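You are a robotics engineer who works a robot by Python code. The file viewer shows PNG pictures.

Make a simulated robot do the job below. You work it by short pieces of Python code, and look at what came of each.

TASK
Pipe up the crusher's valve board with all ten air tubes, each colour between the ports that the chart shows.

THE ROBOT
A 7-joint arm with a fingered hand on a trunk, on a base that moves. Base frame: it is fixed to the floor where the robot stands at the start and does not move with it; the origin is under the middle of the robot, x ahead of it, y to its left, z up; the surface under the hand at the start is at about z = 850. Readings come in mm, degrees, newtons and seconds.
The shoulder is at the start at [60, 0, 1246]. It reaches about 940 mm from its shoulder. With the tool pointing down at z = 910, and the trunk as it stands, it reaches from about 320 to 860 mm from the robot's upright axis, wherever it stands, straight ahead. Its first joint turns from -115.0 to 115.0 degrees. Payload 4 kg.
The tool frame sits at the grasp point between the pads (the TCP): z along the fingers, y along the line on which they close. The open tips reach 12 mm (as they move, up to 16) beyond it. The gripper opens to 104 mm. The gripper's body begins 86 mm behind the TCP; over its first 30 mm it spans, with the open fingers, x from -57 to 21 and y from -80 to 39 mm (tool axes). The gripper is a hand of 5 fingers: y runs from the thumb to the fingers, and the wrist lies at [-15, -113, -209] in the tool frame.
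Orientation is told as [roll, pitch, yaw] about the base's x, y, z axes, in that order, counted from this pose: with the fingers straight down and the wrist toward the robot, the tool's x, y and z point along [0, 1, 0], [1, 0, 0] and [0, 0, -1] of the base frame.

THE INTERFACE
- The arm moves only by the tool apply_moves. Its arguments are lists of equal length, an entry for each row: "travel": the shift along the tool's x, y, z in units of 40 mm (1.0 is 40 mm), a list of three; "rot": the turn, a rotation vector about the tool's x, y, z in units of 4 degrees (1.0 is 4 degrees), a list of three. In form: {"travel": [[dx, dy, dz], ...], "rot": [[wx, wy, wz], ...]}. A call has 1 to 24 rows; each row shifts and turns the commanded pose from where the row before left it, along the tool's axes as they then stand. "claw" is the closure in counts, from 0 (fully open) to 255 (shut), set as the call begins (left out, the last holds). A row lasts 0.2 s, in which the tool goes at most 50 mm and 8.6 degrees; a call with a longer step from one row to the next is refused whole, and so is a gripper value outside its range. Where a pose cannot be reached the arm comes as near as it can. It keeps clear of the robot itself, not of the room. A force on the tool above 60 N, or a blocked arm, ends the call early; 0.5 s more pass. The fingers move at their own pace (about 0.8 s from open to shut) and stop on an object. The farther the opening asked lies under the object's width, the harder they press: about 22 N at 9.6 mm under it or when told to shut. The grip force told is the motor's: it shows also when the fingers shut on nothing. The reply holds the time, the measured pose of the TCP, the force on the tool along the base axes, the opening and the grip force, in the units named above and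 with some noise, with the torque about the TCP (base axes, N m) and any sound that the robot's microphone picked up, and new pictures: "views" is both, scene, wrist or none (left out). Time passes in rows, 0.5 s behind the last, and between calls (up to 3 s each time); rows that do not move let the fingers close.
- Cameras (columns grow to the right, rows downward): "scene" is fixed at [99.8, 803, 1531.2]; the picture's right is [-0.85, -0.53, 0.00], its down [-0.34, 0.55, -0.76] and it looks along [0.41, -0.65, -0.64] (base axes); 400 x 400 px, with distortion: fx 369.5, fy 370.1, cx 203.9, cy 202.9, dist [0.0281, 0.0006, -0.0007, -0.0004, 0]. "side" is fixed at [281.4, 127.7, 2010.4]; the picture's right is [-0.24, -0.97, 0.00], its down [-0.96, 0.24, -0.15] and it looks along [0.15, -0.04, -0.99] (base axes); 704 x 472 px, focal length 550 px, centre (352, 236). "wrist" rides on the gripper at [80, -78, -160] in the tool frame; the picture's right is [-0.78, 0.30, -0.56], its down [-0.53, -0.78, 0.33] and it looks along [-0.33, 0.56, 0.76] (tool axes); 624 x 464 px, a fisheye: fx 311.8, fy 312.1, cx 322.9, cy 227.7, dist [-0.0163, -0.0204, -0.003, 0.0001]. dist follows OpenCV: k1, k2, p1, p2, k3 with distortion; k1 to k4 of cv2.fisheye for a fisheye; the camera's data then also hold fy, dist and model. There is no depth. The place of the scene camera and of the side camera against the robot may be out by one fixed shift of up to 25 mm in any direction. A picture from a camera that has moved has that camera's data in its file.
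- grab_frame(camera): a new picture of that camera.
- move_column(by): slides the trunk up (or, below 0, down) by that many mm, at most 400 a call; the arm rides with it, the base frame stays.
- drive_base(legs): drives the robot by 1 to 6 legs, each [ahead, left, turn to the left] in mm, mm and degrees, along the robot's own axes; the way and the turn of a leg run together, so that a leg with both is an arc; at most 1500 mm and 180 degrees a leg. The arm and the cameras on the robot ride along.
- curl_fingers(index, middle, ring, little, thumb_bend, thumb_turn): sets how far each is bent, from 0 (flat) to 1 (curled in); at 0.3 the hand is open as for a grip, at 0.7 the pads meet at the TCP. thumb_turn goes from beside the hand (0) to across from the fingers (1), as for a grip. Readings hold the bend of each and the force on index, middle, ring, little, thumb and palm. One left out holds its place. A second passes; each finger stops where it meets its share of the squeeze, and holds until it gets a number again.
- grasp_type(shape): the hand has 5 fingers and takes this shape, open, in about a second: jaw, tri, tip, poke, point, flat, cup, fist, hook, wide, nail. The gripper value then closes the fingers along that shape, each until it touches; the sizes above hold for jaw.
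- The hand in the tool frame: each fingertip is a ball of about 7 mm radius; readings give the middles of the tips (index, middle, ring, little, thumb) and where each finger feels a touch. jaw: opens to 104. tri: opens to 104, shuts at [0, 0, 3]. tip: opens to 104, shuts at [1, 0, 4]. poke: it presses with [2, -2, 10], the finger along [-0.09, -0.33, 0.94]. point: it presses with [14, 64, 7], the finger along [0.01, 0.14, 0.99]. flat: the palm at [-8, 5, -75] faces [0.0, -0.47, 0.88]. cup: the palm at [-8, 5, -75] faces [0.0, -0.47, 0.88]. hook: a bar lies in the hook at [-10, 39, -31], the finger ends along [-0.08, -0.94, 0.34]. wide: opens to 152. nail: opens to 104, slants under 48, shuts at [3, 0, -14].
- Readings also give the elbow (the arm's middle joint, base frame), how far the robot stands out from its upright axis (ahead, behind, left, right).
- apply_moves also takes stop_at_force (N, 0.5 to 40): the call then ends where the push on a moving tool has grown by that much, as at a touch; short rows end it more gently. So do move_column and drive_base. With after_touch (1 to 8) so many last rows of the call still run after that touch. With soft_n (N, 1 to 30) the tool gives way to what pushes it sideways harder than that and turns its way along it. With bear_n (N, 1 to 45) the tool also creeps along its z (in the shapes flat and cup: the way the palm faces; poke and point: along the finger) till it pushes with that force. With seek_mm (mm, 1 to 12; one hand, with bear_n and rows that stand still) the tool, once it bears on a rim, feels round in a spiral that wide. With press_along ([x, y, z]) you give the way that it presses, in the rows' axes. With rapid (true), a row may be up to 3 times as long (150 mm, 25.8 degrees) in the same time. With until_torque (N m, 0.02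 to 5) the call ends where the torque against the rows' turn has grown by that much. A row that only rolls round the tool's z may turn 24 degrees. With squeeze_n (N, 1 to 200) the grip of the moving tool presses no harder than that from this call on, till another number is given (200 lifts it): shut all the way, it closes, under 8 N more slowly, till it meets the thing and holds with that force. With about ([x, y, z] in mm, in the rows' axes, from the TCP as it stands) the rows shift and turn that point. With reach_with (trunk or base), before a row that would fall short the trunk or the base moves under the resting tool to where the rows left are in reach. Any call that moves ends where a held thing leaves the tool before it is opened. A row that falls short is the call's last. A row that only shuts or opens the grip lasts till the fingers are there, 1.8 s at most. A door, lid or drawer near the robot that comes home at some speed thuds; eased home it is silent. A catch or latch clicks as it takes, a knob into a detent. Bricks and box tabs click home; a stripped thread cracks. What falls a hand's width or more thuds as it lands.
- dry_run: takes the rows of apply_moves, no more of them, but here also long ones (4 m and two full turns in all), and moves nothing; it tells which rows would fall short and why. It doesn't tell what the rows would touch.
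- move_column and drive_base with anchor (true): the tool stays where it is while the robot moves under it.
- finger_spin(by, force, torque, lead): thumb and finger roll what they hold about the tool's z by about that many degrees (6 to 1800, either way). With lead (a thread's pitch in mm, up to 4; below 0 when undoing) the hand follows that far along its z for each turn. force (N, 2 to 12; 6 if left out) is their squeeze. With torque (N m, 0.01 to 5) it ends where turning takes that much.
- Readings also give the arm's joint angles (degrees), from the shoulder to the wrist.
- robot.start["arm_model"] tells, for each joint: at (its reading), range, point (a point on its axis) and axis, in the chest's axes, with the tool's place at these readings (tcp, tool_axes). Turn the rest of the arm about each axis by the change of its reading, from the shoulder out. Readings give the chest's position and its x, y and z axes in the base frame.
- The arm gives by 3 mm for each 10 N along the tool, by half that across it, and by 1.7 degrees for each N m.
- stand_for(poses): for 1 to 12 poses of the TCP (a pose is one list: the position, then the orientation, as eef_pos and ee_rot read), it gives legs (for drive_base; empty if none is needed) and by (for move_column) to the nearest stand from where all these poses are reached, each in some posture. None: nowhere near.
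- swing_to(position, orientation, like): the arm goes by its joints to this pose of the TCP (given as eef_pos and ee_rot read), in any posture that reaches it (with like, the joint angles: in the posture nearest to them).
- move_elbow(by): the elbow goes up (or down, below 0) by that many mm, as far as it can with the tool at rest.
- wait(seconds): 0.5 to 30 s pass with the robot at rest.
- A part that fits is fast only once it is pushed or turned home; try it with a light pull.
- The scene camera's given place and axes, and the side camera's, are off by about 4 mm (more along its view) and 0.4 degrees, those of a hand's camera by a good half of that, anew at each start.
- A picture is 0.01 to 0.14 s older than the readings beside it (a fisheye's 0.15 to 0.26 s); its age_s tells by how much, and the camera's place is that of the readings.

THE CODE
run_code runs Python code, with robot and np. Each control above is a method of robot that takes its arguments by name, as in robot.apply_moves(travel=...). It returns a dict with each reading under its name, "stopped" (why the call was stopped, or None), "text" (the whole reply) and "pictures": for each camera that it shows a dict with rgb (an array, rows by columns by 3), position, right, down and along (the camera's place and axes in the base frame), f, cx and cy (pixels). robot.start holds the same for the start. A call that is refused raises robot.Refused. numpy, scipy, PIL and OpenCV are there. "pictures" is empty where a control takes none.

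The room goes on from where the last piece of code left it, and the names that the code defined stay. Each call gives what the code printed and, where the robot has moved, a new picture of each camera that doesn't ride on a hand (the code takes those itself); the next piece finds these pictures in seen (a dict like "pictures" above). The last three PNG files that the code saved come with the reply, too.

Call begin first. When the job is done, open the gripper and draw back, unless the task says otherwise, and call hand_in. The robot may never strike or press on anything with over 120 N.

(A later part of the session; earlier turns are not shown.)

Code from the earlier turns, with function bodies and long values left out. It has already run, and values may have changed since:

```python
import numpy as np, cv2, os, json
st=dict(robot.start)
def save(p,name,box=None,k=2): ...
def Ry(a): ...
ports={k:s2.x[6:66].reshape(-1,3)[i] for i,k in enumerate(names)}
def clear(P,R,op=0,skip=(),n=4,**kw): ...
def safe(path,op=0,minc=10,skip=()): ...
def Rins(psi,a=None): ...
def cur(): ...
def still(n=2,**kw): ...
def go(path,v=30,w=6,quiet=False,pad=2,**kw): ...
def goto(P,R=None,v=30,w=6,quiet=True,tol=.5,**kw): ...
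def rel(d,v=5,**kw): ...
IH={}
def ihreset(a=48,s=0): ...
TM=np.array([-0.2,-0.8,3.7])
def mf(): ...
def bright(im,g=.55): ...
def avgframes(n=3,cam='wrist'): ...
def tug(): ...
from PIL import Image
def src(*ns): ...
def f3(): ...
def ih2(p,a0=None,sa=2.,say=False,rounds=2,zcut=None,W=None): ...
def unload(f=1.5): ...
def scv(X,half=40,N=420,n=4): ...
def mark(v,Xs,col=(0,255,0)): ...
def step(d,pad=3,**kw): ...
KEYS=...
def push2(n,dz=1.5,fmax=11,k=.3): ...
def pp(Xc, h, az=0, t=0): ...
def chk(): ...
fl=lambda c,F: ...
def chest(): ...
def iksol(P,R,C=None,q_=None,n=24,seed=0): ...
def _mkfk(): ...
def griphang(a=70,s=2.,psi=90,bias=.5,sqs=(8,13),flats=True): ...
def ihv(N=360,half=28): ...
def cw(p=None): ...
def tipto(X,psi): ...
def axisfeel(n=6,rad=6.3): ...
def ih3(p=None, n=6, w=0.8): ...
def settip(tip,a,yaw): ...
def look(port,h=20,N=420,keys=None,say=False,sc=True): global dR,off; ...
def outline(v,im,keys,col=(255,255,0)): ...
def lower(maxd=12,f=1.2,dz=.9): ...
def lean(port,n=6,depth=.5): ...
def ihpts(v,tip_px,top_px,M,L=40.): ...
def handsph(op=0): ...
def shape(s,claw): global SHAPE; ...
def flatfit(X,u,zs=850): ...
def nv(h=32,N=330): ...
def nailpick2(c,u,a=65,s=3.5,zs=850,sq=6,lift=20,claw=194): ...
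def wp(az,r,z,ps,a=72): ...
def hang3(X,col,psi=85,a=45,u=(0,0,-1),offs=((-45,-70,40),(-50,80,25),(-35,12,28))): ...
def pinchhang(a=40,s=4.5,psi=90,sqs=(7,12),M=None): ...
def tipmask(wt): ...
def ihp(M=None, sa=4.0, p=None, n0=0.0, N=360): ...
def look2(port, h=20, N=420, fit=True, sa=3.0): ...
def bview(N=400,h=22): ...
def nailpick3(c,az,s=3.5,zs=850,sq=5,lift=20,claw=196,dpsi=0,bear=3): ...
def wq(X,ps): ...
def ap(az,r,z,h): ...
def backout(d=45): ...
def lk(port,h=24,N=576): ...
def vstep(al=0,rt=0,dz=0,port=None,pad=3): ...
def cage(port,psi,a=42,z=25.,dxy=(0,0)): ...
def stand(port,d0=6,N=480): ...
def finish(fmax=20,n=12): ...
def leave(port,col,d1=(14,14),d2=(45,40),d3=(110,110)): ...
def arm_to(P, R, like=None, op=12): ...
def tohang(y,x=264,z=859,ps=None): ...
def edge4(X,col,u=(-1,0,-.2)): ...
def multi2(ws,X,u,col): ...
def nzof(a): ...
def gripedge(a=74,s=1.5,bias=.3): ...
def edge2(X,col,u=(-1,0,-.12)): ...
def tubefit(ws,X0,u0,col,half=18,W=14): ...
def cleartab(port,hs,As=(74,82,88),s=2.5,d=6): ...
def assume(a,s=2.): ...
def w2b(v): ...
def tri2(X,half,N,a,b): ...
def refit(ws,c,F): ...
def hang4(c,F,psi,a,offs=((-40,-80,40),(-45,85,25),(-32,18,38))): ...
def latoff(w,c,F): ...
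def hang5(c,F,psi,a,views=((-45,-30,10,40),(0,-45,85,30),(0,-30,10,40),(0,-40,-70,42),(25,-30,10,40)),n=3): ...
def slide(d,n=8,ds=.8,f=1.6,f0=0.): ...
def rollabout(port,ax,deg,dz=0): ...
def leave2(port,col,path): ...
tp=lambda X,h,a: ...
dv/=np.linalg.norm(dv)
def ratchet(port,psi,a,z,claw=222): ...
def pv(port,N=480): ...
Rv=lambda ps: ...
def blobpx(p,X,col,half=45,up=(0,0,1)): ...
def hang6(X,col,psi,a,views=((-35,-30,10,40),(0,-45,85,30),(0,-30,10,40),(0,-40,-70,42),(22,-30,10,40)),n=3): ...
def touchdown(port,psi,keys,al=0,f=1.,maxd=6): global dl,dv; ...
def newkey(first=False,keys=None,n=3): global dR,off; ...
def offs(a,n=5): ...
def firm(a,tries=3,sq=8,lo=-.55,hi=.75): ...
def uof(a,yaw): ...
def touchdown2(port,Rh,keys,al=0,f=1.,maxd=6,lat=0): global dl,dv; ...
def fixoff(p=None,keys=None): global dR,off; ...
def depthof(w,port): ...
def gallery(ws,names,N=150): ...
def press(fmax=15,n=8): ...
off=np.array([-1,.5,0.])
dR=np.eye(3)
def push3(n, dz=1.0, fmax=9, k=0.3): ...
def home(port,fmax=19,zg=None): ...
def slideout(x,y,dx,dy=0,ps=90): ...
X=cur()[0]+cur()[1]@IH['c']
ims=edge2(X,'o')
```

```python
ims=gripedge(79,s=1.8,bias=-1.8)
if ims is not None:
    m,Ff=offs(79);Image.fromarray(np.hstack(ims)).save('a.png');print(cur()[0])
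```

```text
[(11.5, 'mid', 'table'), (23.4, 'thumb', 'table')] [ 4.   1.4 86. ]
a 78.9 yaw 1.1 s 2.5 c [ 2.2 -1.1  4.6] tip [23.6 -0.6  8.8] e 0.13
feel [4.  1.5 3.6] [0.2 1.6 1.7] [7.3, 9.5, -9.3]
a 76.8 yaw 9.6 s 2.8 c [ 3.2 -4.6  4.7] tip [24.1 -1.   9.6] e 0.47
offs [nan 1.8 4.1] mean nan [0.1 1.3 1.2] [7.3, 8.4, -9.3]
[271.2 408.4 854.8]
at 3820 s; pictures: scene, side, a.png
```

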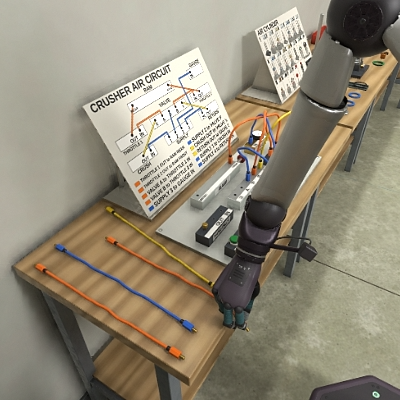

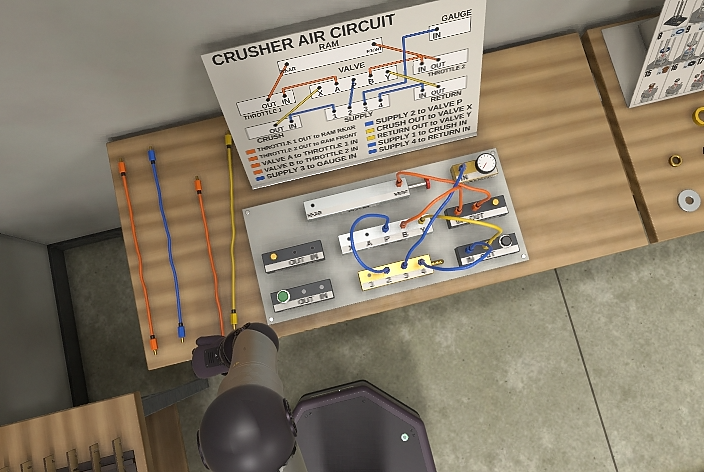

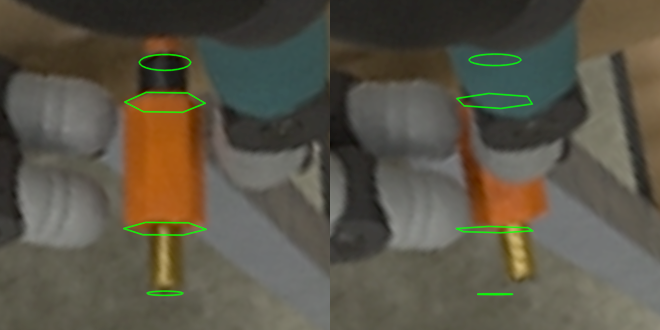

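```python
still(6,claw=205,squeeze_n=12);still(4)
ihreset(79,1.8);ih2(avgframes(2),79,3.);ims=[ihv(330)]
p_,R_=cur();d=R_@(np.array([IH['c'][0]-1.5,IH['c'][1]+.8,0]))+[0,0,-1.3];print(d);step(d,pad=5);still(3);print(cur()[0])
ihreset(79,1.8);ih2(avgframes(2),79,3.);ims.append(ihv(330))
still(8,claw=255,squeeze_n=3);m,Ff=offs(79);ih2(avgframes(2),79,3.);ims.append(ihv(330));Image.fromarray(np.hstack(ims)).save('a.png')
```

```text
a 76.7 yaw 5.3 s 1.8 c [ 1.6 -2.   4.6] tip [22.7 -0.   9.6] e 0.20
[-0.2 -1.2 -1.3]
[270.9 407.1 853.8]
a 79.0 yaw 2.6 s 1.1 c [ 0.9 -2.7  4.2] tip [22.2 -1.7  8.4] e 0.12
offs [ 1.9 -2.1  2.2] mean 1.01 [0.6 1.7 2.3] [11.4, 10.2, -13.3]
a 75.9 yaw 6.0 s 0.9 c [ 0.7 -2.2  4.5] tip [21.8  0.1  9.7] e 0.20
at 3828 s; pictures: scene, side, a.png
```

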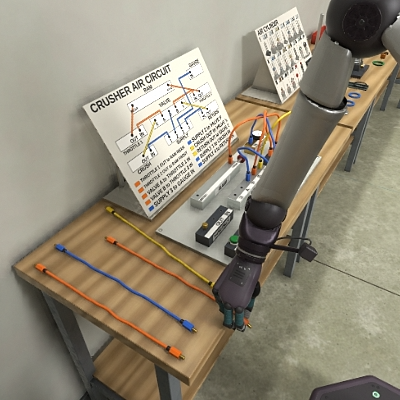

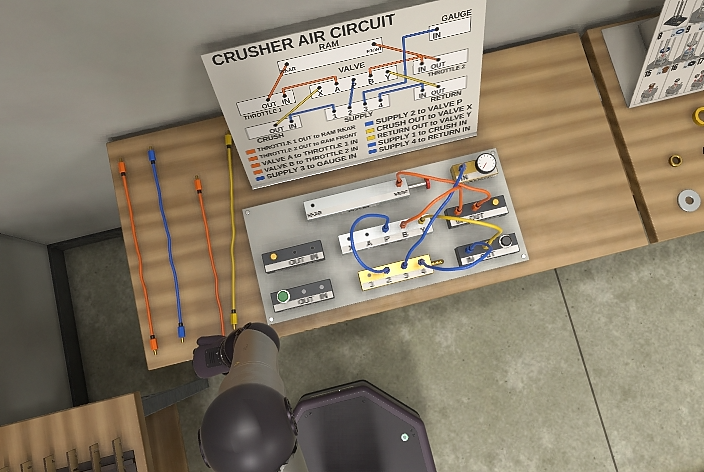

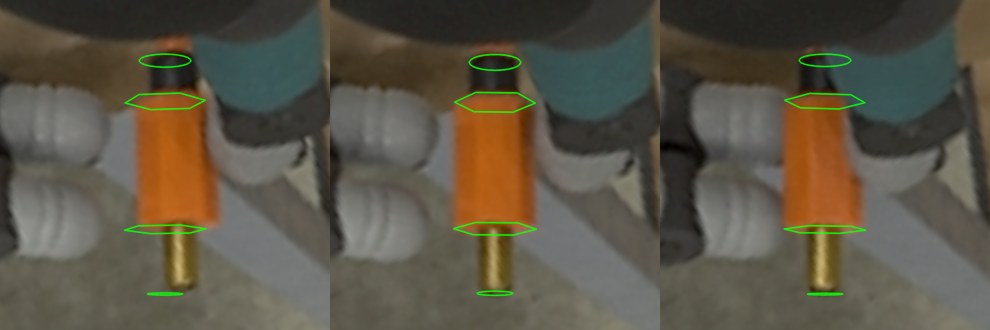

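```python
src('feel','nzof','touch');f3();print(st['text'][:1500])
X=cur()[0]+cur()[1]@TM
Image.fromarray(bright(scv(X,40,500,n=6)['rgb'],.8)).save('a.png')
```

```text
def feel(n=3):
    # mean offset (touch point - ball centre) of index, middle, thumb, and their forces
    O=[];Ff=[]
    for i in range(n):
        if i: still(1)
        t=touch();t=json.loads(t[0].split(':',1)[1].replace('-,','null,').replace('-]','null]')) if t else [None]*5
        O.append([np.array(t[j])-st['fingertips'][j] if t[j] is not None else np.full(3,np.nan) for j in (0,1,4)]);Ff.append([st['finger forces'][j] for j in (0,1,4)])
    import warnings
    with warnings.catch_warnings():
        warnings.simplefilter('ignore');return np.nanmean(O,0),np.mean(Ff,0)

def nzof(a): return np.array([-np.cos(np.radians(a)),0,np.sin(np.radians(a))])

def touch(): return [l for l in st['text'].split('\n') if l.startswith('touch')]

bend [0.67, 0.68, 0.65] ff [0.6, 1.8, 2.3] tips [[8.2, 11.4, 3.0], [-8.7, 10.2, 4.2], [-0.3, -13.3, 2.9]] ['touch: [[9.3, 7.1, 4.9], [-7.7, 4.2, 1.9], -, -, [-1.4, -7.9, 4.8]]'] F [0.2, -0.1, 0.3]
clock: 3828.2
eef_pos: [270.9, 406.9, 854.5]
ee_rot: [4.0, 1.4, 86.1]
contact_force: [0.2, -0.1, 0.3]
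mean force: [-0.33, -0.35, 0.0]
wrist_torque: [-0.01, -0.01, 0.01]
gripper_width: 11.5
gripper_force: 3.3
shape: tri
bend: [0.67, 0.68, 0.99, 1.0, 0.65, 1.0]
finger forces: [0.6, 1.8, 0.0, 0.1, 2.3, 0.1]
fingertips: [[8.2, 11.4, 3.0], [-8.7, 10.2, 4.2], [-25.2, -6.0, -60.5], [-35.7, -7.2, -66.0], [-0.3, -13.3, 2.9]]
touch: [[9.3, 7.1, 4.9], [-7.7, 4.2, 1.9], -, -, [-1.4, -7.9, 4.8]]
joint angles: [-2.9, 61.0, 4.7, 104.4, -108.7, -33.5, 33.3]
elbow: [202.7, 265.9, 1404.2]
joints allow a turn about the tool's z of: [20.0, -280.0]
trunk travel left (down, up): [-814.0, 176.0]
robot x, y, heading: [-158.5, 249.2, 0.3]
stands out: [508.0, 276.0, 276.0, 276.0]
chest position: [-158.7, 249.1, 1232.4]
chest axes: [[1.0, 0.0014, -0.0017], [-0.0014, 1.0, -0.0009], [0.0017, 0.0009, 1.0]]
at 3828 s; pictures: a.png
```

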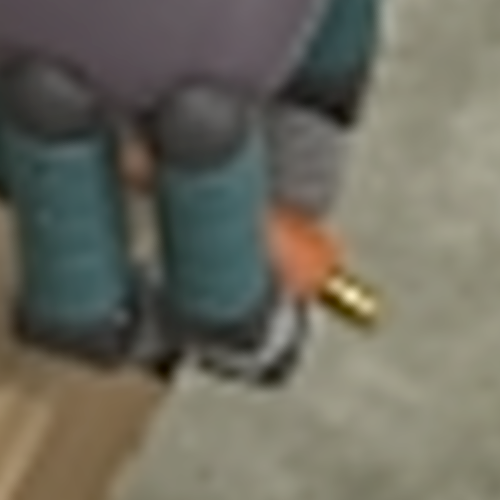

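```python
IH['held']=False;still(6,claw=200,squeeze_n=12);X=cur()[0]+cur()[1]@IH['c']
rel([0,0,45],v=10,quiet=True);still(3,claw=205)
ims0=edge2([X[0],X[1],849],'o');print(IH['ec'],IH['eF'][:,2])
ims=gripedge(80,s=1.8,bias=-.2)
if ims is not None:
    m,Ff=offs(80);Image.fromarray(np.hstack(ims)).save('a.png');print(cur()[0]);f3()
```

```text
multi [268.9 403.1 850.2] u [-99.2   8.1  -9.1] px [0.4 0.4] rolls [7. 2.] e [0.15, 0.11]
refit [268.9 403.2 850.1] [-98.9   8.8 -12.3] [0.15, 0.11]
z by the edge 849.8 roll -5
[268.9 403.2 850.1] [-1.   0.1 -0.1]
[(10.8, 'mid', 'table'), (24.1, 'thumb', 'table')] [ 2.9  4.6 84.4]
a 79.9 yaw 0.4 s 2.0 c [ 1.7 -1.6  5. ] tip [23.1 -1.4  8.8] e 0.19
feel [ 1.2 -1.6  0.3] [2.2 1.4 3.3] [10.9, 11.2, -12.6]
a 78.8 yaw -2.1 s 2.3 c [ 1.9 -2.   4.4] tip [23.3 -2.8  8.6] e 0.22
offs [ 1.1 -1.5  0.5] mean 0.16 [2.2 1.4 3.3] [10.9, 11.2, -12.6]
[271.  404.4 854.2]
bend [0.67, 0.67, 0.66] ff [2.1, 1.3, 3.3] tips [[9.0, 10.9, 3.9], [-9.5, 11.2, 3.6], [-0.5, -12.6, 3.5]] ['touch: [[8.4, 4.5, 4.7], [-9.1, 5.1, 2.0], -, -, [0.0, -6.9, 4.1]]'] F [0.4, -0.4, 0.3]
at 3849 s; pictures: scene, side, a.png
```

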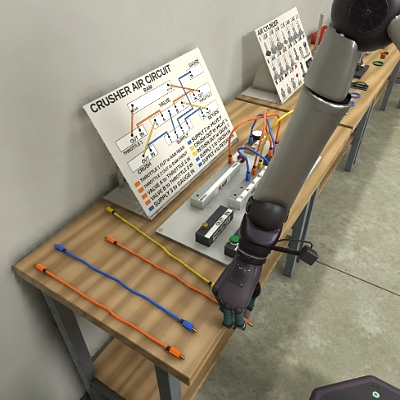

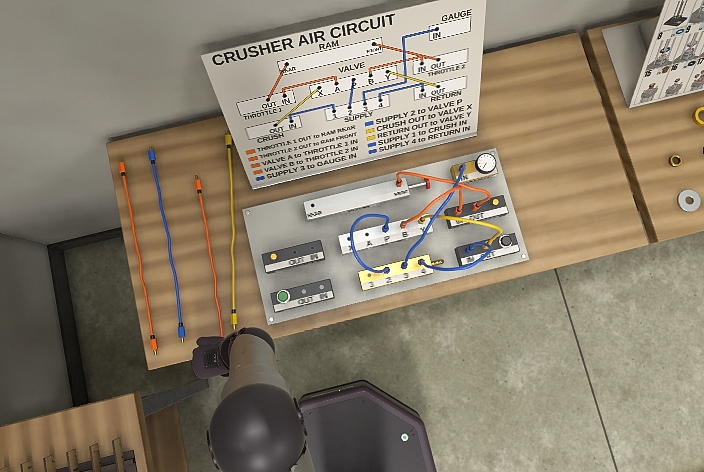

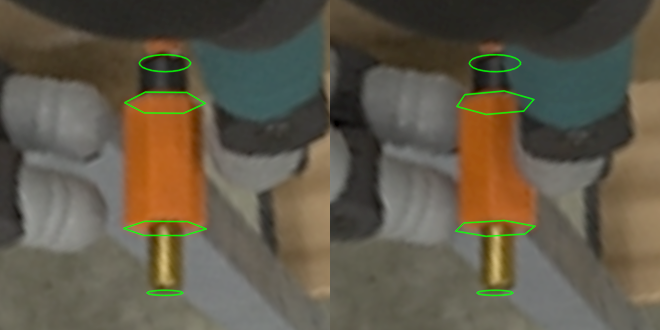

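```python
still(3,squeeze_n=7);m,Ff=offs(80,4)
if np.isfinite(m) and abs(m)<.9:
    still(3,squeeze_n=12);m,Ff=offs(80,4)
ih2(avgframes(2),79,3.);Image.fromarray(ihv(400)).save('a.png')
```

```text
offs [ 1.8 -0.6  2.2] mean 1.37 [3.8 2.9 6.7] [9.9, 11.2, -12.6]
a 76.3 yaw -1.0 s 2.2 c [ 1.8 -1.9  4.6] tip [23.  -2.3  9.8] e 0.23
at 3851 s; pictures: scene, side, a.png
```

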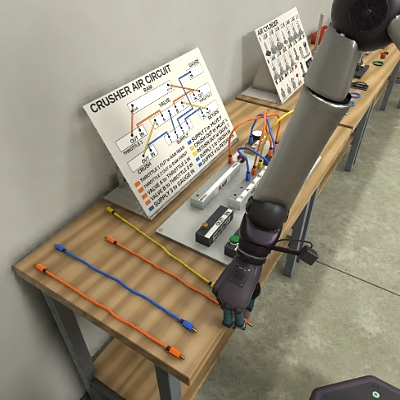

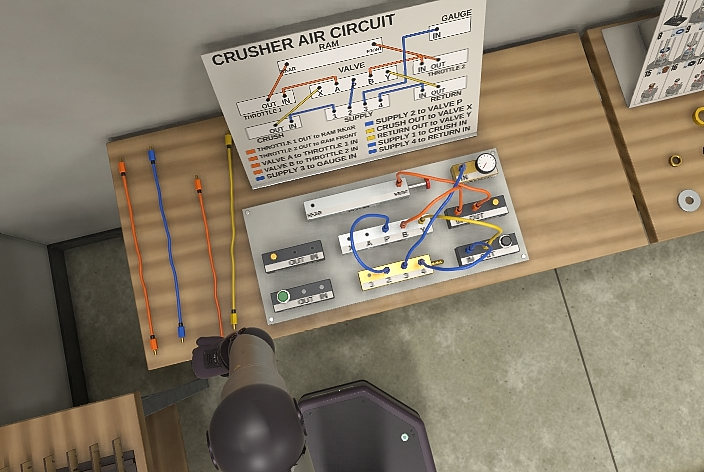

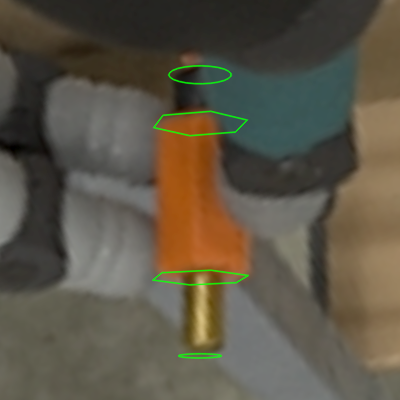

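```python
def regrip(a,dz,pitch=0):
    p_,R_=cur();still(5,claw=205,squeeze_n=12);still(3);ih2(avgframes(2),a,3.)
    d=R_@np.array([IH['c'][0]-1.5,(IH['c'][1]+1.)*.7,0])+R_@nzof(a)*dz
    Rn=R_@Ry(pitch);Pn=p_+d+R_@TM-Rn@TM
    go([(Pn+[0,0,5],Rn)],v=5,quiet=True);goto(Pn,Rn,v=2,tol=.4);still(1);print(p_,cur()[0])
    still(8,claw=255,squeeze_n=3);m,Ff=offs(a);ih2(avgframes(2),a,3.);return m,ihv(330)
m,im=regrip(80,.8);Image.fromarray(im).save('a.png')
```

```text
[271.  404.7 854.4] [270.9 403.9 853.6]
offs [-0.3 -1.6  2.9] mean 0.97 [1.7 1.6 3.2] [11.8, 11.2, -12.5]
a 79.0 yaw -0.2 s 1.3 c [ 1.1 -1.6  4.2] tip [22.5 -1.7  8.4] e 0.20
at 3860 s; pictures: scene, side, a.png
```

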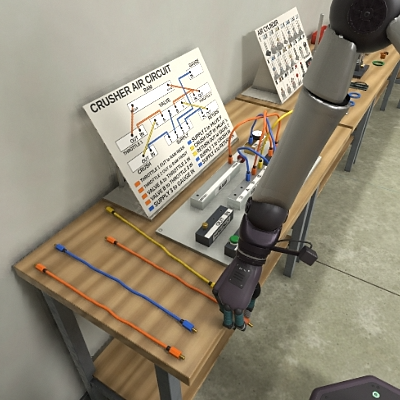

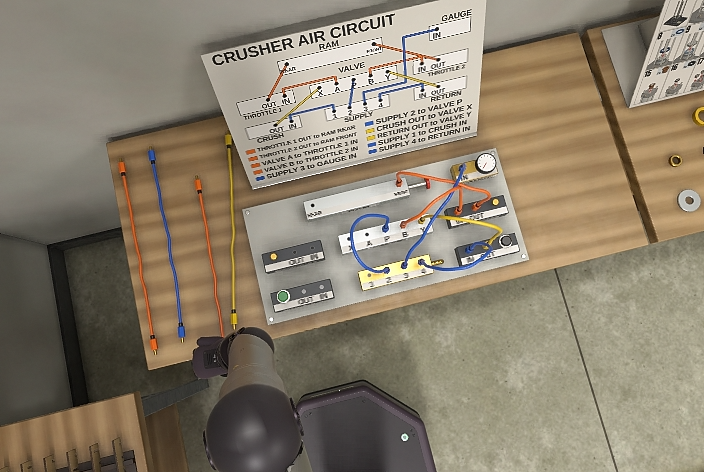

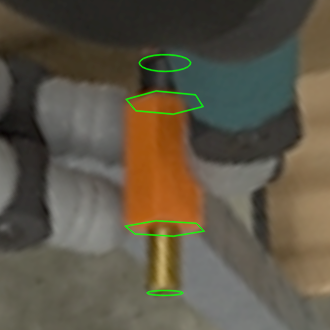

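```python
for q in (6,9,12):
    still(3,squeeze_n=q);m,Ff=offs(80,3)
    if not np.isfinite(m) or abs(m)>1.8: break
ih2(avgframes(2),79,3.);Image.fromarray(ihv(400)).save('a.png');f3()
```

```text
offs [-0.1 -1.6  0.8] mean -0.02 [3.3 3.  6.2] [11.3, 11.2, -13.1]
offs [-0.6 -1.4  0.9] mean -0.02 [4.4 4.1 8.3] [11.3, 11.2, -12.1]
offs [-0.4 -1.   1.9] mean 0.63 [ 5.6  6.  11.4] [10.8, 9.5, -12.3]
a 78.1 yaw -1.1 s 1.1 c [ 0.8 -1.3  4.2] tip [22.1 -1.7  8.7] e 0.23
bend [0.67, 0.68, 0.67] ff [5.7, 6.0, 11.4] tips [[7.9, 10.8, 3.9], [-8.6, 9.5, 3.8], [-0.2, -12.3, 2.2]] ['touch: [[7.8, 5.8, 3.0], [-8.3, 5.7, 2.5], -, -, [-1.7, -7.6, 4.3]]'] F [0.5, -0.1, -0.6]
at 3864 s; pictures: scene, side, a.png
```

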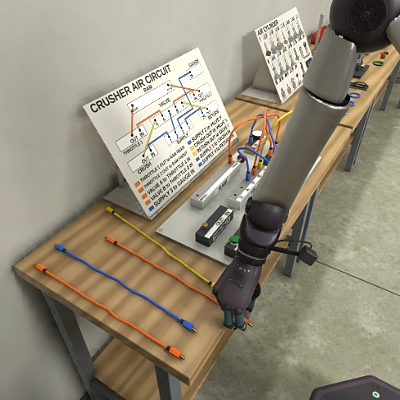

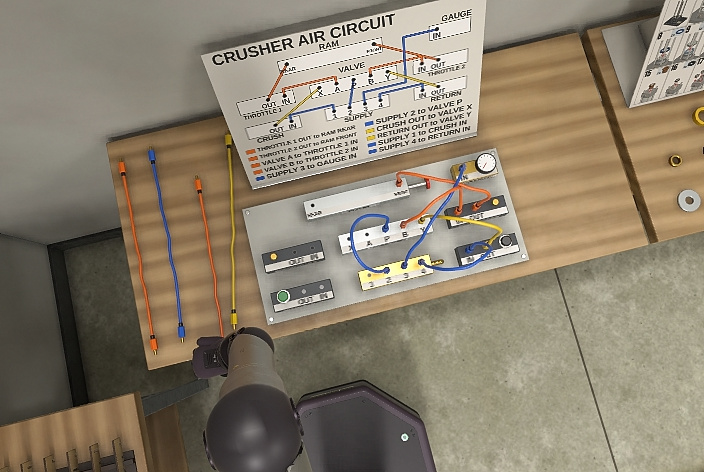

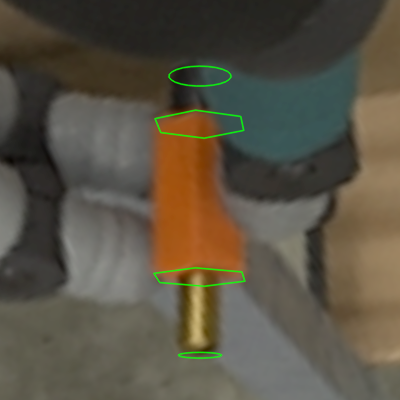

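```python
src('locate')
path=[pp([275,403,880],180,0,78),pp([320,370,930],180,5,45),pp([380,300,975],180,25,20),pp([430,230,975],182,0,0)]
if safe(path,op=0,minc=5):
    go(path,v=22,w=6,quiet=True);p=avgframes(2);ih2(p,78,6.);chk();Image.fromarray(ihv(400)).save('a.png');save(bright(p['rgb'],.8),'b.png',k=1.5)
```

```text
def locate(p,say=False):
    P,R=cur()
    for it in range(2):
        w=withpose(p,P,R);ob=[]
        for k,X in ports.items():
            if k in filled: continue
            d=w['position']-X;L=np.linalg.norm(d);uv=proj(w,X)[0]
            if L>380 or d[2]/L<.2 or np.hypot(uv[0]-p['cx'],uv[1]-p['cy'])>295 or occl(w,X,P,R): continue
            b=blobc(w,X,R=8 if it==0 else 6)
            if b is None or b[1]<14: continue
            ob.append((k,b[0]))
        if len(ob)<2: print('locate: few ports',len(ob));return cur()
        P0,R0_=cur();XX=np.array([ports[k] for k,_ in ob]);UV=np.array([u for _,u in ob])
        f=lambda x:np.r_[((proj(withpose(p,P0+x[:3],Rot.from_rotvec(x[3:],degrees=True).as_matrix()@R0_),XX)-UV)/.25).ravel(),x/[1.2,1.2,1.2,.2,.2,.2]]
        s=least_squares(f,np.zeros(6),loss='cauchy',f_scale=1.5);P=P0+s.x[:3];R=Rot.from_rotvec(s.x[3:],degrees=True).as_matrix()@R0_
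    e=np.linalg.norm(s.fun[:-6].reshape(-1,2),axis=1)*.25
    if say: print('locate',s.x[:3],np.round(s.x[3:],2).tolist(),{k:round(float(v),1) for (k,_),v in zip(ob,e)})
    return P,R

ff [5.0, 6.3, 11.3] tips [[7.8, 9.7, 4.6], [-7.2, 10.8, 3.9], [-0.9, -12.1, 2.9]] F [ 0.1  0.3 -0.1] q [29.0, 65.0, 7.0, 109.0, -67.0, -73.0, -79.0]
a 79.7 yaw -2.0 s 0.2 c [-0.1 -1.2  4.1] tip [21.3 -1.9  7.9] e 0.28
at 3868 s; pictures: scene, side, a.png, b.png
```

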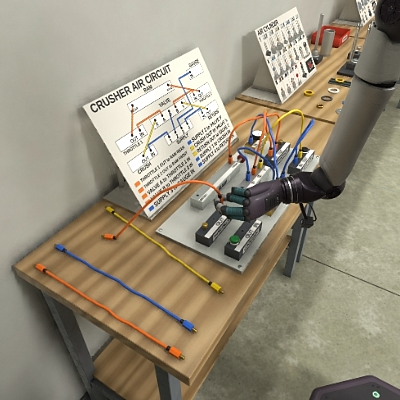

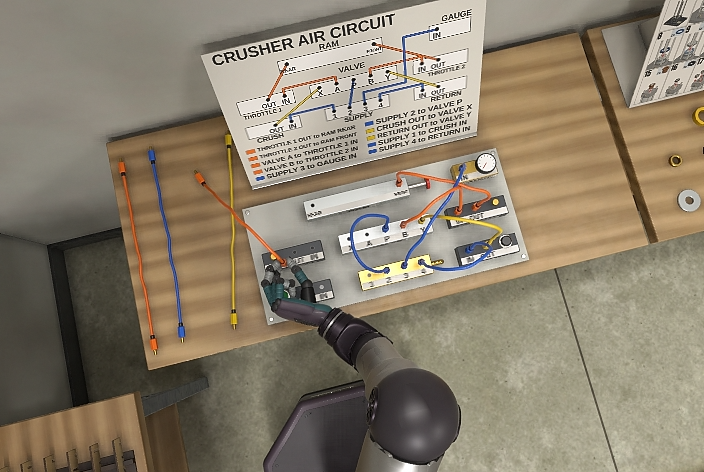

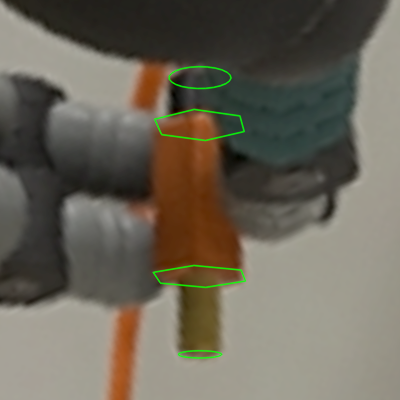

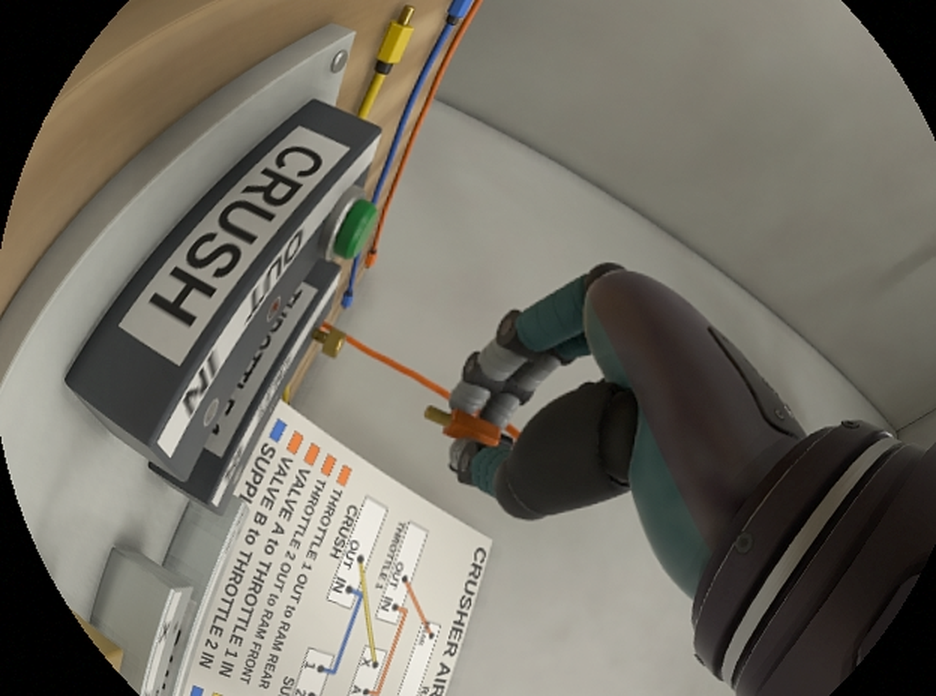

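```python
ims=[];n0=len(KEYS)
poses=[pp([440,220,985],182,0,28),pp([445,218,985],182,0,12),pp([452,214,975],182,0,0),pp([456,212,950],182,0,0),pp([456,212,932],182,0,0)]
if safe(poses,op=0,minc=4):
    for i,(P,R) in enumerate(poses):
        go([(P,R)],v=15,w=5,quiet=True);ims.append(newkey(first=(i==0),n=2)[::2,::2]);print(off)
    KT=KEYS[n0:];p=avgframes(2);ih2(p,80,4.);chk();Image.fromarray(ihv(400)).save('a.png');Image.fromarray(np.vstack([np.hstack(ims[:3]),np.hstack(ims[3:]+[ims[4]*0])])).save('b.png')
```

```text
locate [-0.3  0.5 -0. ] [0.07, 0.04, 0.04] {'REAR': 0.1, 'X': 0.1, 'T1OUT': 0.1, 'T1IN': 0.1, 'COUT': 0.4, 'CIN': 0.3}
[-0.3  0.5 -0. ]
rloc [-0.5  0.8 -0.5] [0.22, -0.21, -0.06] n 252 near 92 med px 0.11
[-0.5  0.8 -0.5]
rloc [-0.8  0.6 -0.3] [0.39, -0.19, 0.0] n 361 near 72 med px 0.09
[-0.8  0.6 -0.3]
rloc [-1.  -0.1  0.4] [0.36, -0.1, 0.0] n 316 near 58 med px 0.07
[-1.  -0.1  0.4]
rloc [-1.2  0.3  1.1] [0.4, -0.11, 0.01] n 265 near 61 med px 0.07
[-1.2  0.3  1.1]
ff [4.8, 5.6, 10.3] tips [[9.3, 10.2, 4.0], [-8.0, 10.6, 5.2], [-0.5, -12.4, 3.1]] F [ 0.1 -0.2 -0.5] q [30.0, 75.0, 7.0, 98.0, -70.0, -74.0, -77.0]
a 80.3 yaw -1.2 s 0.6 c [ 0.3 -0.9  4.1] tip [21.8 -1.4  7.7] e 0.27
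at 3877 s; pictures: scene, side, a.png, b.png
```

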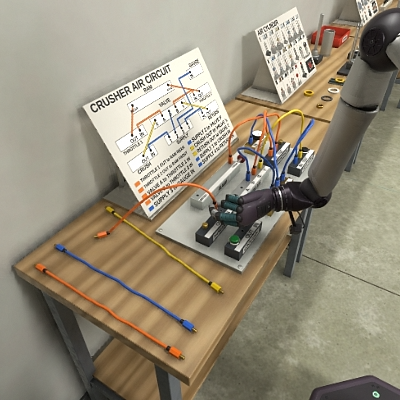

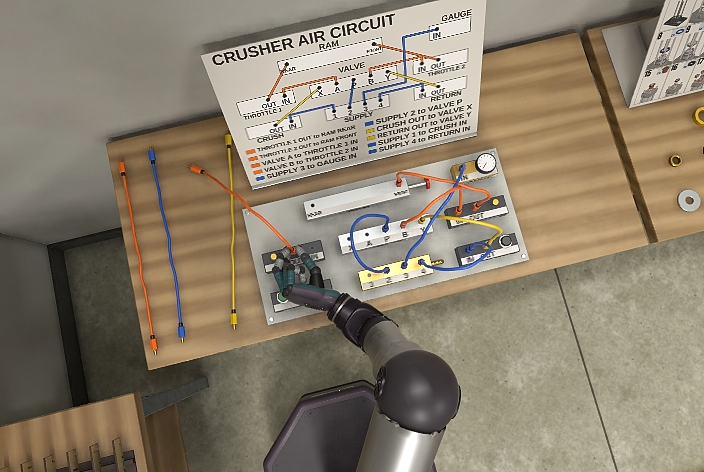

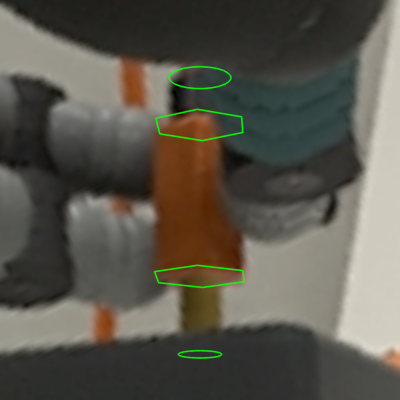

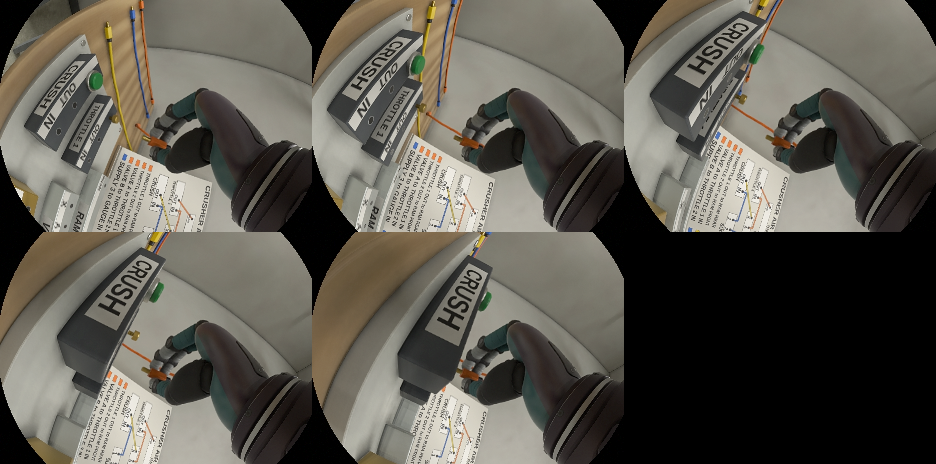

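```python
settip([21.5,-1.65,7.8],80,-1.5)
Rh=Rins(93,73.5);X=ports['T1OUT']
for d in (0,4,7): print(d,clear(X-[0,0,d]-Rh@IH['tip'],Rh,n=3))
r=touchdown2('T1OUT',Rh,KT[-2:],al=1.5,maxd=6)
if r: print(r[0],dv,cur()[0]+off+dR@cur()[1]@IH['tip']-X);chk();p=avgframes(2);save(bright(p['rgb'],.8),'a.png',k=1.5);Image.fromarray(bright(mark(scv(X+[-30,10,15],75,600,n=6),[X]),.8)).save('b.png')
```

```text
0 [(5.0, 'index', 'k1'), (7.1, 'index', 't1'), (7.6, 'index', 'btn1')]
4 [(3.1, 'index', 't1'), (3.8, 'index', 'btn1'), (4.7, 'index', 'k1')]
7 [(0.1, 'index', 't1'), (1.0, 'index', 'btn1'), (4.7, 'index', 'k1')]
tip-port [2.4 0.8 3. ] tilt [-6.2 -1.8] F [ 0.2 -0.2 -0.7]
lowered 2.1 [0.4, 0.7, 1.7] [1.4 0.1 0.9]
2.0999999999999996 [0.9 0.4 0. ] [ 1.3  0.7 -0.6]
ff [4.9, 5.8, 10.3] tips [[9.4, 10.8, 3.7], [-8.3, 9.7, 4.2], [-0.2, -11.2, 3.0]] F [1.4 0.1 0.9] q [28.0, 73.0, 5.0, 97.0, -70.0, -68.0, -72.0]
at 3881 s; pictures: scene, side, a.png, b.png
```

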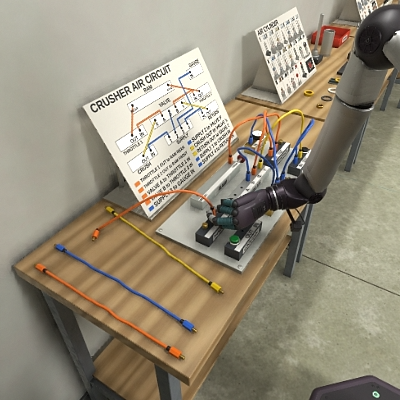

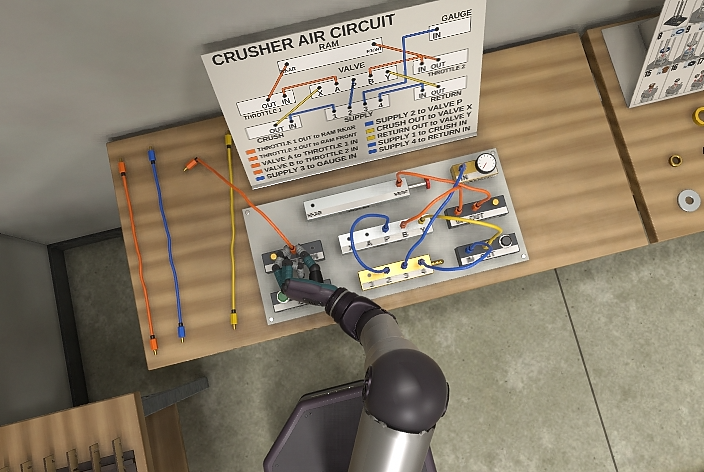

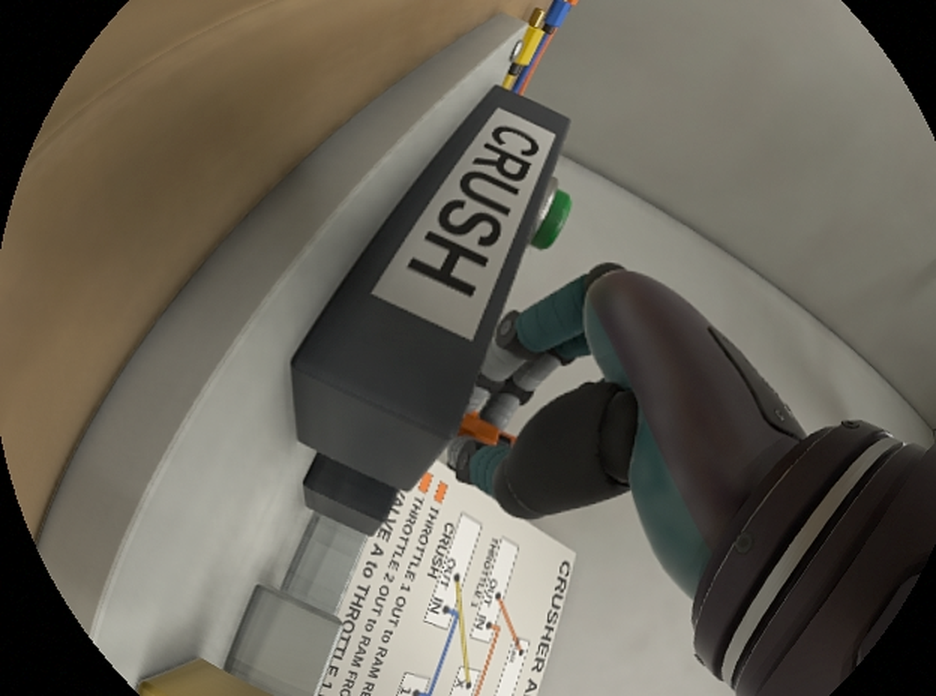

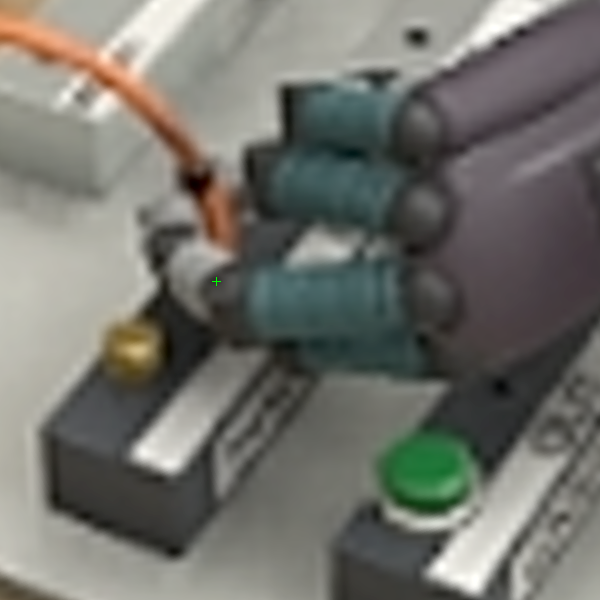

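```python
r=push3(7,fmax=8);print(r);chk();print(cur()[0]+off+dR@cur()[1]@IH['tip']-X)
p=avgframes(2);save(bright(p['rgb'],.8),'a.png',k=1.5)
```

```text
1.0 [1.3 0.3 1.9]  | 2.0 [0.8 0.3 3. ]  | 3.0 [0.3 1.  4.8]  | 4.0 [0.2 0.6 4.9]  | 5.0 [0.8 0.6 6.6]  | 6.0 [0.1 1.  7.6]  | 7.0 [0.5 0.3 8.5]  | 
7.0
ff [5.3, 6.3, 12.1] tips [[9.0, 9.4, 3.1], [-8.9, 11.3, 4.2], [-2.0, -10.6, 2.9]] F [0.5 0.3 8.5] q [28.0, 74.0, 5.0, 96.0, -70.0, -68.0, -73.0]
[ 2.4  1.  -7.6]
at 3888 s; pictures: scene, side, a.png
```

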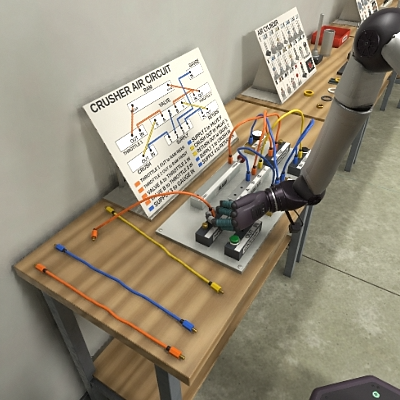

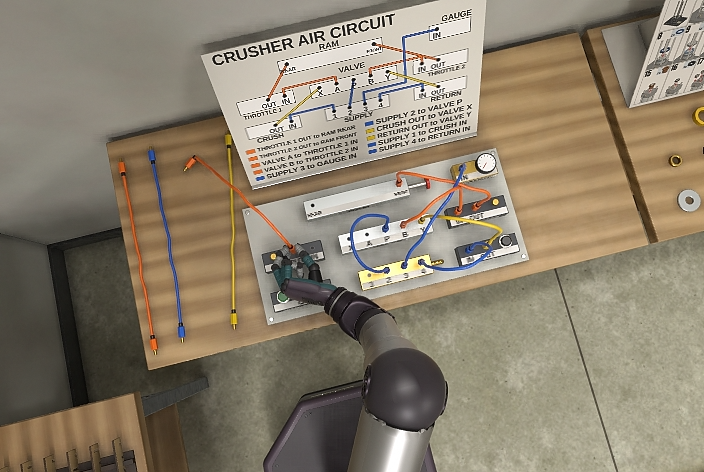

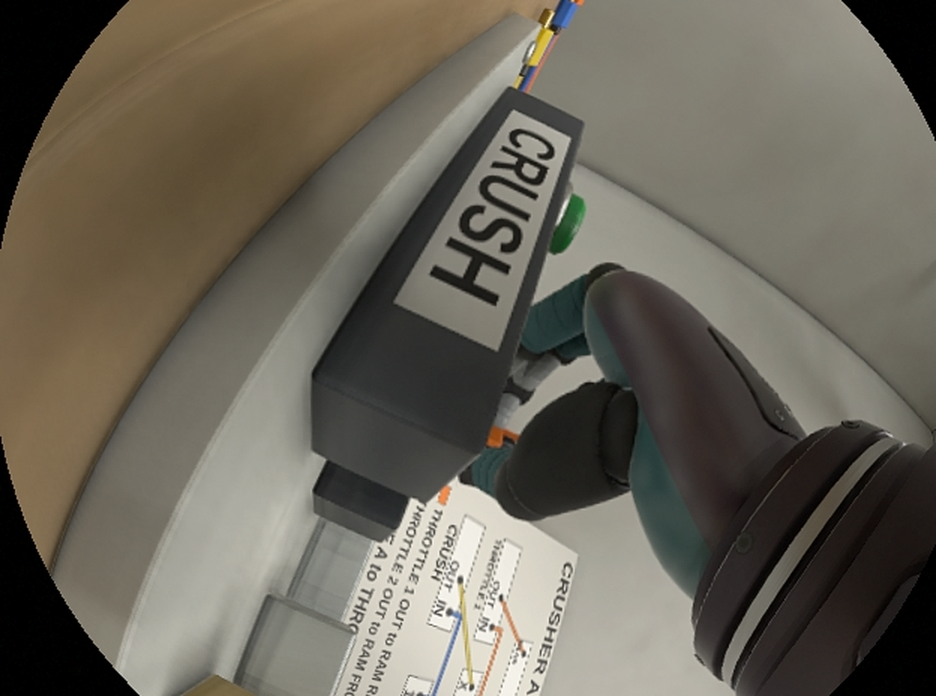

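```python
push2(1,1.,10,k=0.)
o0=off.copy();im=look('T1OUT',keys=KT[-1:],sc=False,say=True)
unload();F0=mf();step([0,-1.5,0]);F1=mf();step([0,3,0]);F2=mf();step([0,-1.5,0]);print(F0,F1,F2)
im=look('T1OUT',h=26,keys=KT[-1:],say=True);Image.fromarray(im).save('a.png')
```

```text
1.0 [0.9 0.4 9.8] [5.3, 6.1, 11.7]  | 
rloc [0.6 0.7 4.2] [0.26, -0.43, -0.13] n 107 near 29 med px 0.07
tip-port [ 3.2  1.4 -4.5] tilt [-6.1 -2. ] F [0.9 0.4 9.8]
unloaded [ 0.8 -1.2 -0.6]
[ 0.8 -1.2 -0.6] [ 0.9 -1.1 -1. ] [ 1.5 -2.  -0.8]
rloc [-0.5  1.   0.8] [0.18, -0.04, -0.01] n 106 near 30 med px 0.06
tip-port [ 2.4  1.5 -0.6] tilt [-6.5 -2.1] F [ 1.3 -1.1 -0.3]
at 3896 s; pictures: scene, side, a.png
```

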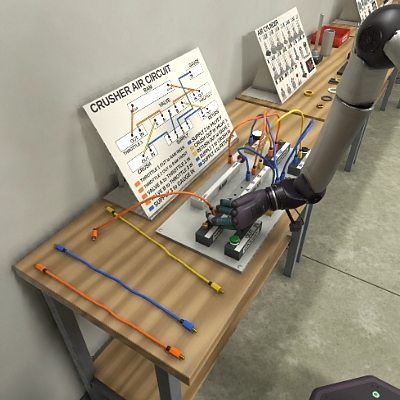

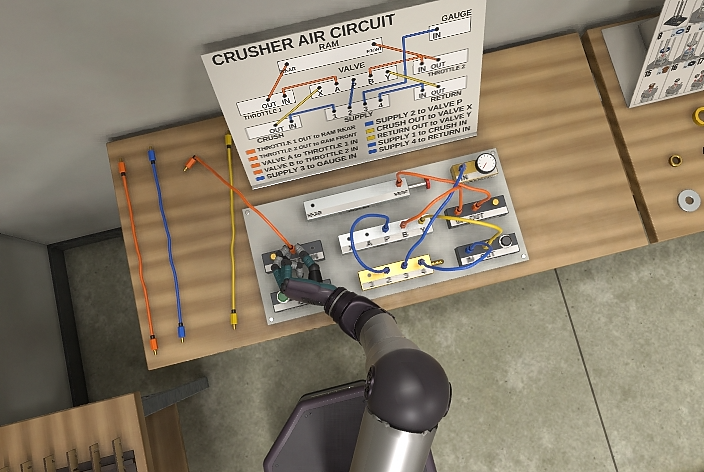

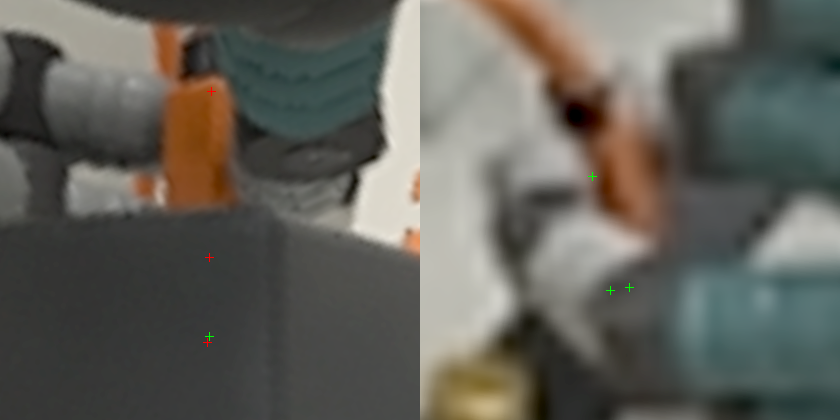

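```python
for i in range(3): step([0,0,1.5]);print(mf(),end=' ')
rel([0,0,24],v=8,quiet=True);still(2)
p=avgframes(3);ih2(p,88,15.,rounds=3);ims=[ihv(420)];offs(80)
w=fixoff(p,KT[-2:]);c=cur()[0]+off+dR@cur()[1]@IH['c'];tip=cur()[0]+off+dR@cur()[1]@IH['tip']
ims.append(bright(mark(scv(c,30,420,n=6),[c,tip,2*c-tip]),.7));Image.fromarray(np.hstack(ims)).save('a.png')
```

```text
[ 1.9 -1.  -0.2] [ 0.1  0.1 -0.1] [ 0.1  0.3 -0.1] a 93.6 yaw -2.4 s 0.7 c [ 0.5 -0.6  4.2] tip [22.2 -1.5  2.8] e 0.20
offs [-0.5  0.4  0.2] mean 0.07 [ 5.5  5.7 11.1] [10.2, 11.4, -12.0]
rloc [-2.1 -0.1  0.1] [0.19, -0.01, -0.02] n 263 near 61 med px 0.06
at 3906 s; pictures: scene, side, a.png
```

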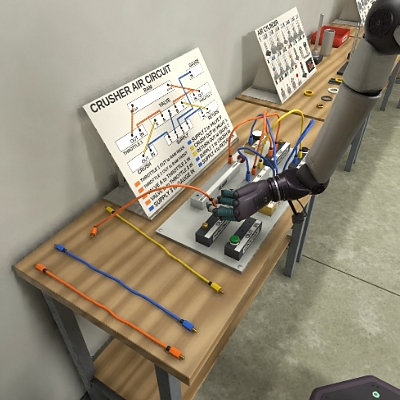

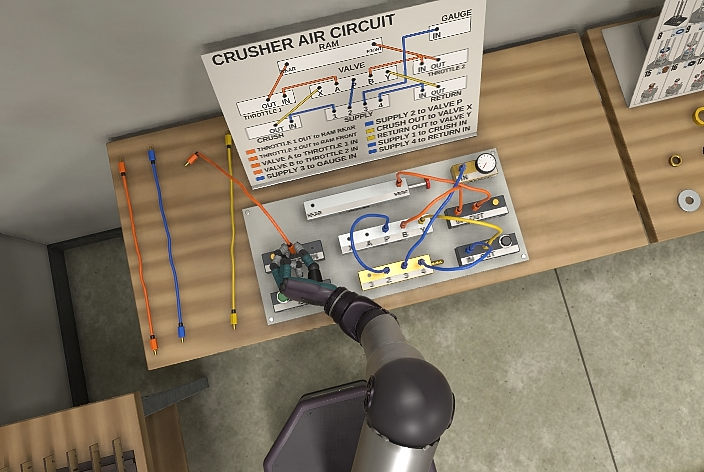

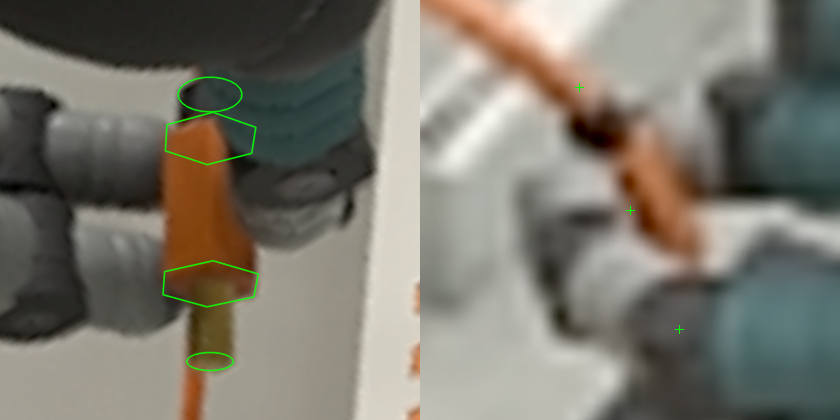

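```python
Rh=Rins(92,77);X=ports['T1OUT']
for d in (0,4,7): print(d,clear(X-[0,0,d]-Rh@IH['tip'],Rh,n=3))
r=touchdown2('T1OUT',Rh,KT[-2:],al=4.5,maxd=6)
if r:
    print(r[0],dv,cur()[0]+off+dR@cur()[1]@IH['tip']-X);c=slide(-dv,n=9,ds=.8,f=1.6);print(c)
    im=look('T1OUT',h=26,keys=KT[-2:],say=True);Image.fromarray(im).save('a.png');offs(80,3)
```

```text
0 [(2.3, 'index', 'k1'), (4.3, 'index', 'btn1'), (6.7, 'index', 't1')]
4 [(0.3, 'index', 'btn1'), (2.2, 'index', 'k1'), (2.7, 'index', 't1')]
7 [(-2.6, 'index', 'btn1'), (-0.3, 'index', 't1'), (2.2, 'index', 'k1')]
NOT OK (0.3, 'index', 'k1', [464.0, 216.0, 919.0]) every row is in reach
fingertips at the last pose, as now bent (base frame): [[466.0, 226.0, 909.0], [470.0, 227.0, 926.0], [407.0, 209.0, 957.0], [404.0, 209.0, 970.0], [468.0, 204.0, 919.0]]
at 3909 s; pictures: scene, side
```

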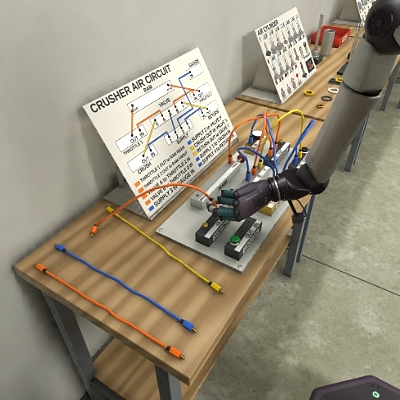

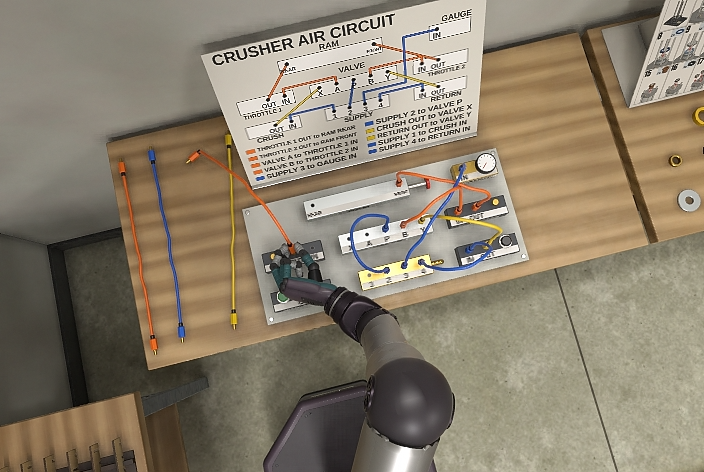

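```python
for h_,a_ in ((186,76),(188,75),(190,74),(193,73)):
    Rh=Rins(h_-90,a_);print(h_,a_,clear(X+[4,2,-2]-Rh@IH['tip'],Rh,n=3))
Rh=Rins(99,74.5)
r=touchdown2('T1OUT',Rh,KT[-2:],al=4.5,maxd=6)
if r:
    print(r[0],dv,cur()[0]+off+dR@cur()[1]@IH['tip']-X);c=slide(-dv,n=9,ds=.8,f=1.6);print(c)
    im=look('T1OUT',h=26,keys=KT[-2:],say=True);Image.fromarray(im).save('a.png');offs(80,3)
```

```text
186 76 [(0.4, 'index', 'k1'), (2.3, 'cam', 'table'), (4.0, 'index', 'btn1')]
188 75 [(0.9, 'index', 'k1'), (3.1, 'cam', 'table'), (4.5, 'index', 't1')]
190 74 [(1.4, 'index', 'k1'), (4.5, 'index', 't1'), (4.7, 'cam', 'table')]
193 73 [(2.3, 'index', 'k1'), (4.4, 'index', 't1'), (6.7, 'cam', 'table')]
tip-port [4.6 2.8 4.8] tilt [-17.9  -5. ] F [-0.2  0.  -0.1]
lowered 0.7 [1.4] [-0.2 -0.4 -0.2]
0.7 [0.8 0.5 0. ] [3.8 2.4 0.8]
0.8 [[-0.2, 0.1, -0.2], [0.2, -0.0, -0.5], [-0.0, 0.0, -0.3], [-0.3, -0.2, 0.0], [0.1, 0.2, -0.3]] z 3.2 [4.9, 6.1, 11.1]
True
rloc [-1.1  0.   1.4] [0.39, -0.15, -0.08] n 197 near 59 med px 0.07
tip-port [ 3.3  1.9 -2.1] tilt [-18.  -5.] F [ 0.1  0.2 -0.3]
offs [-1.3  0.5  0.2] mean -0.11 [ 4.9  6.  11. ] [10.0, 11.4, -12.0]
at 3924 s; pictures: scene, side, a.png
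```

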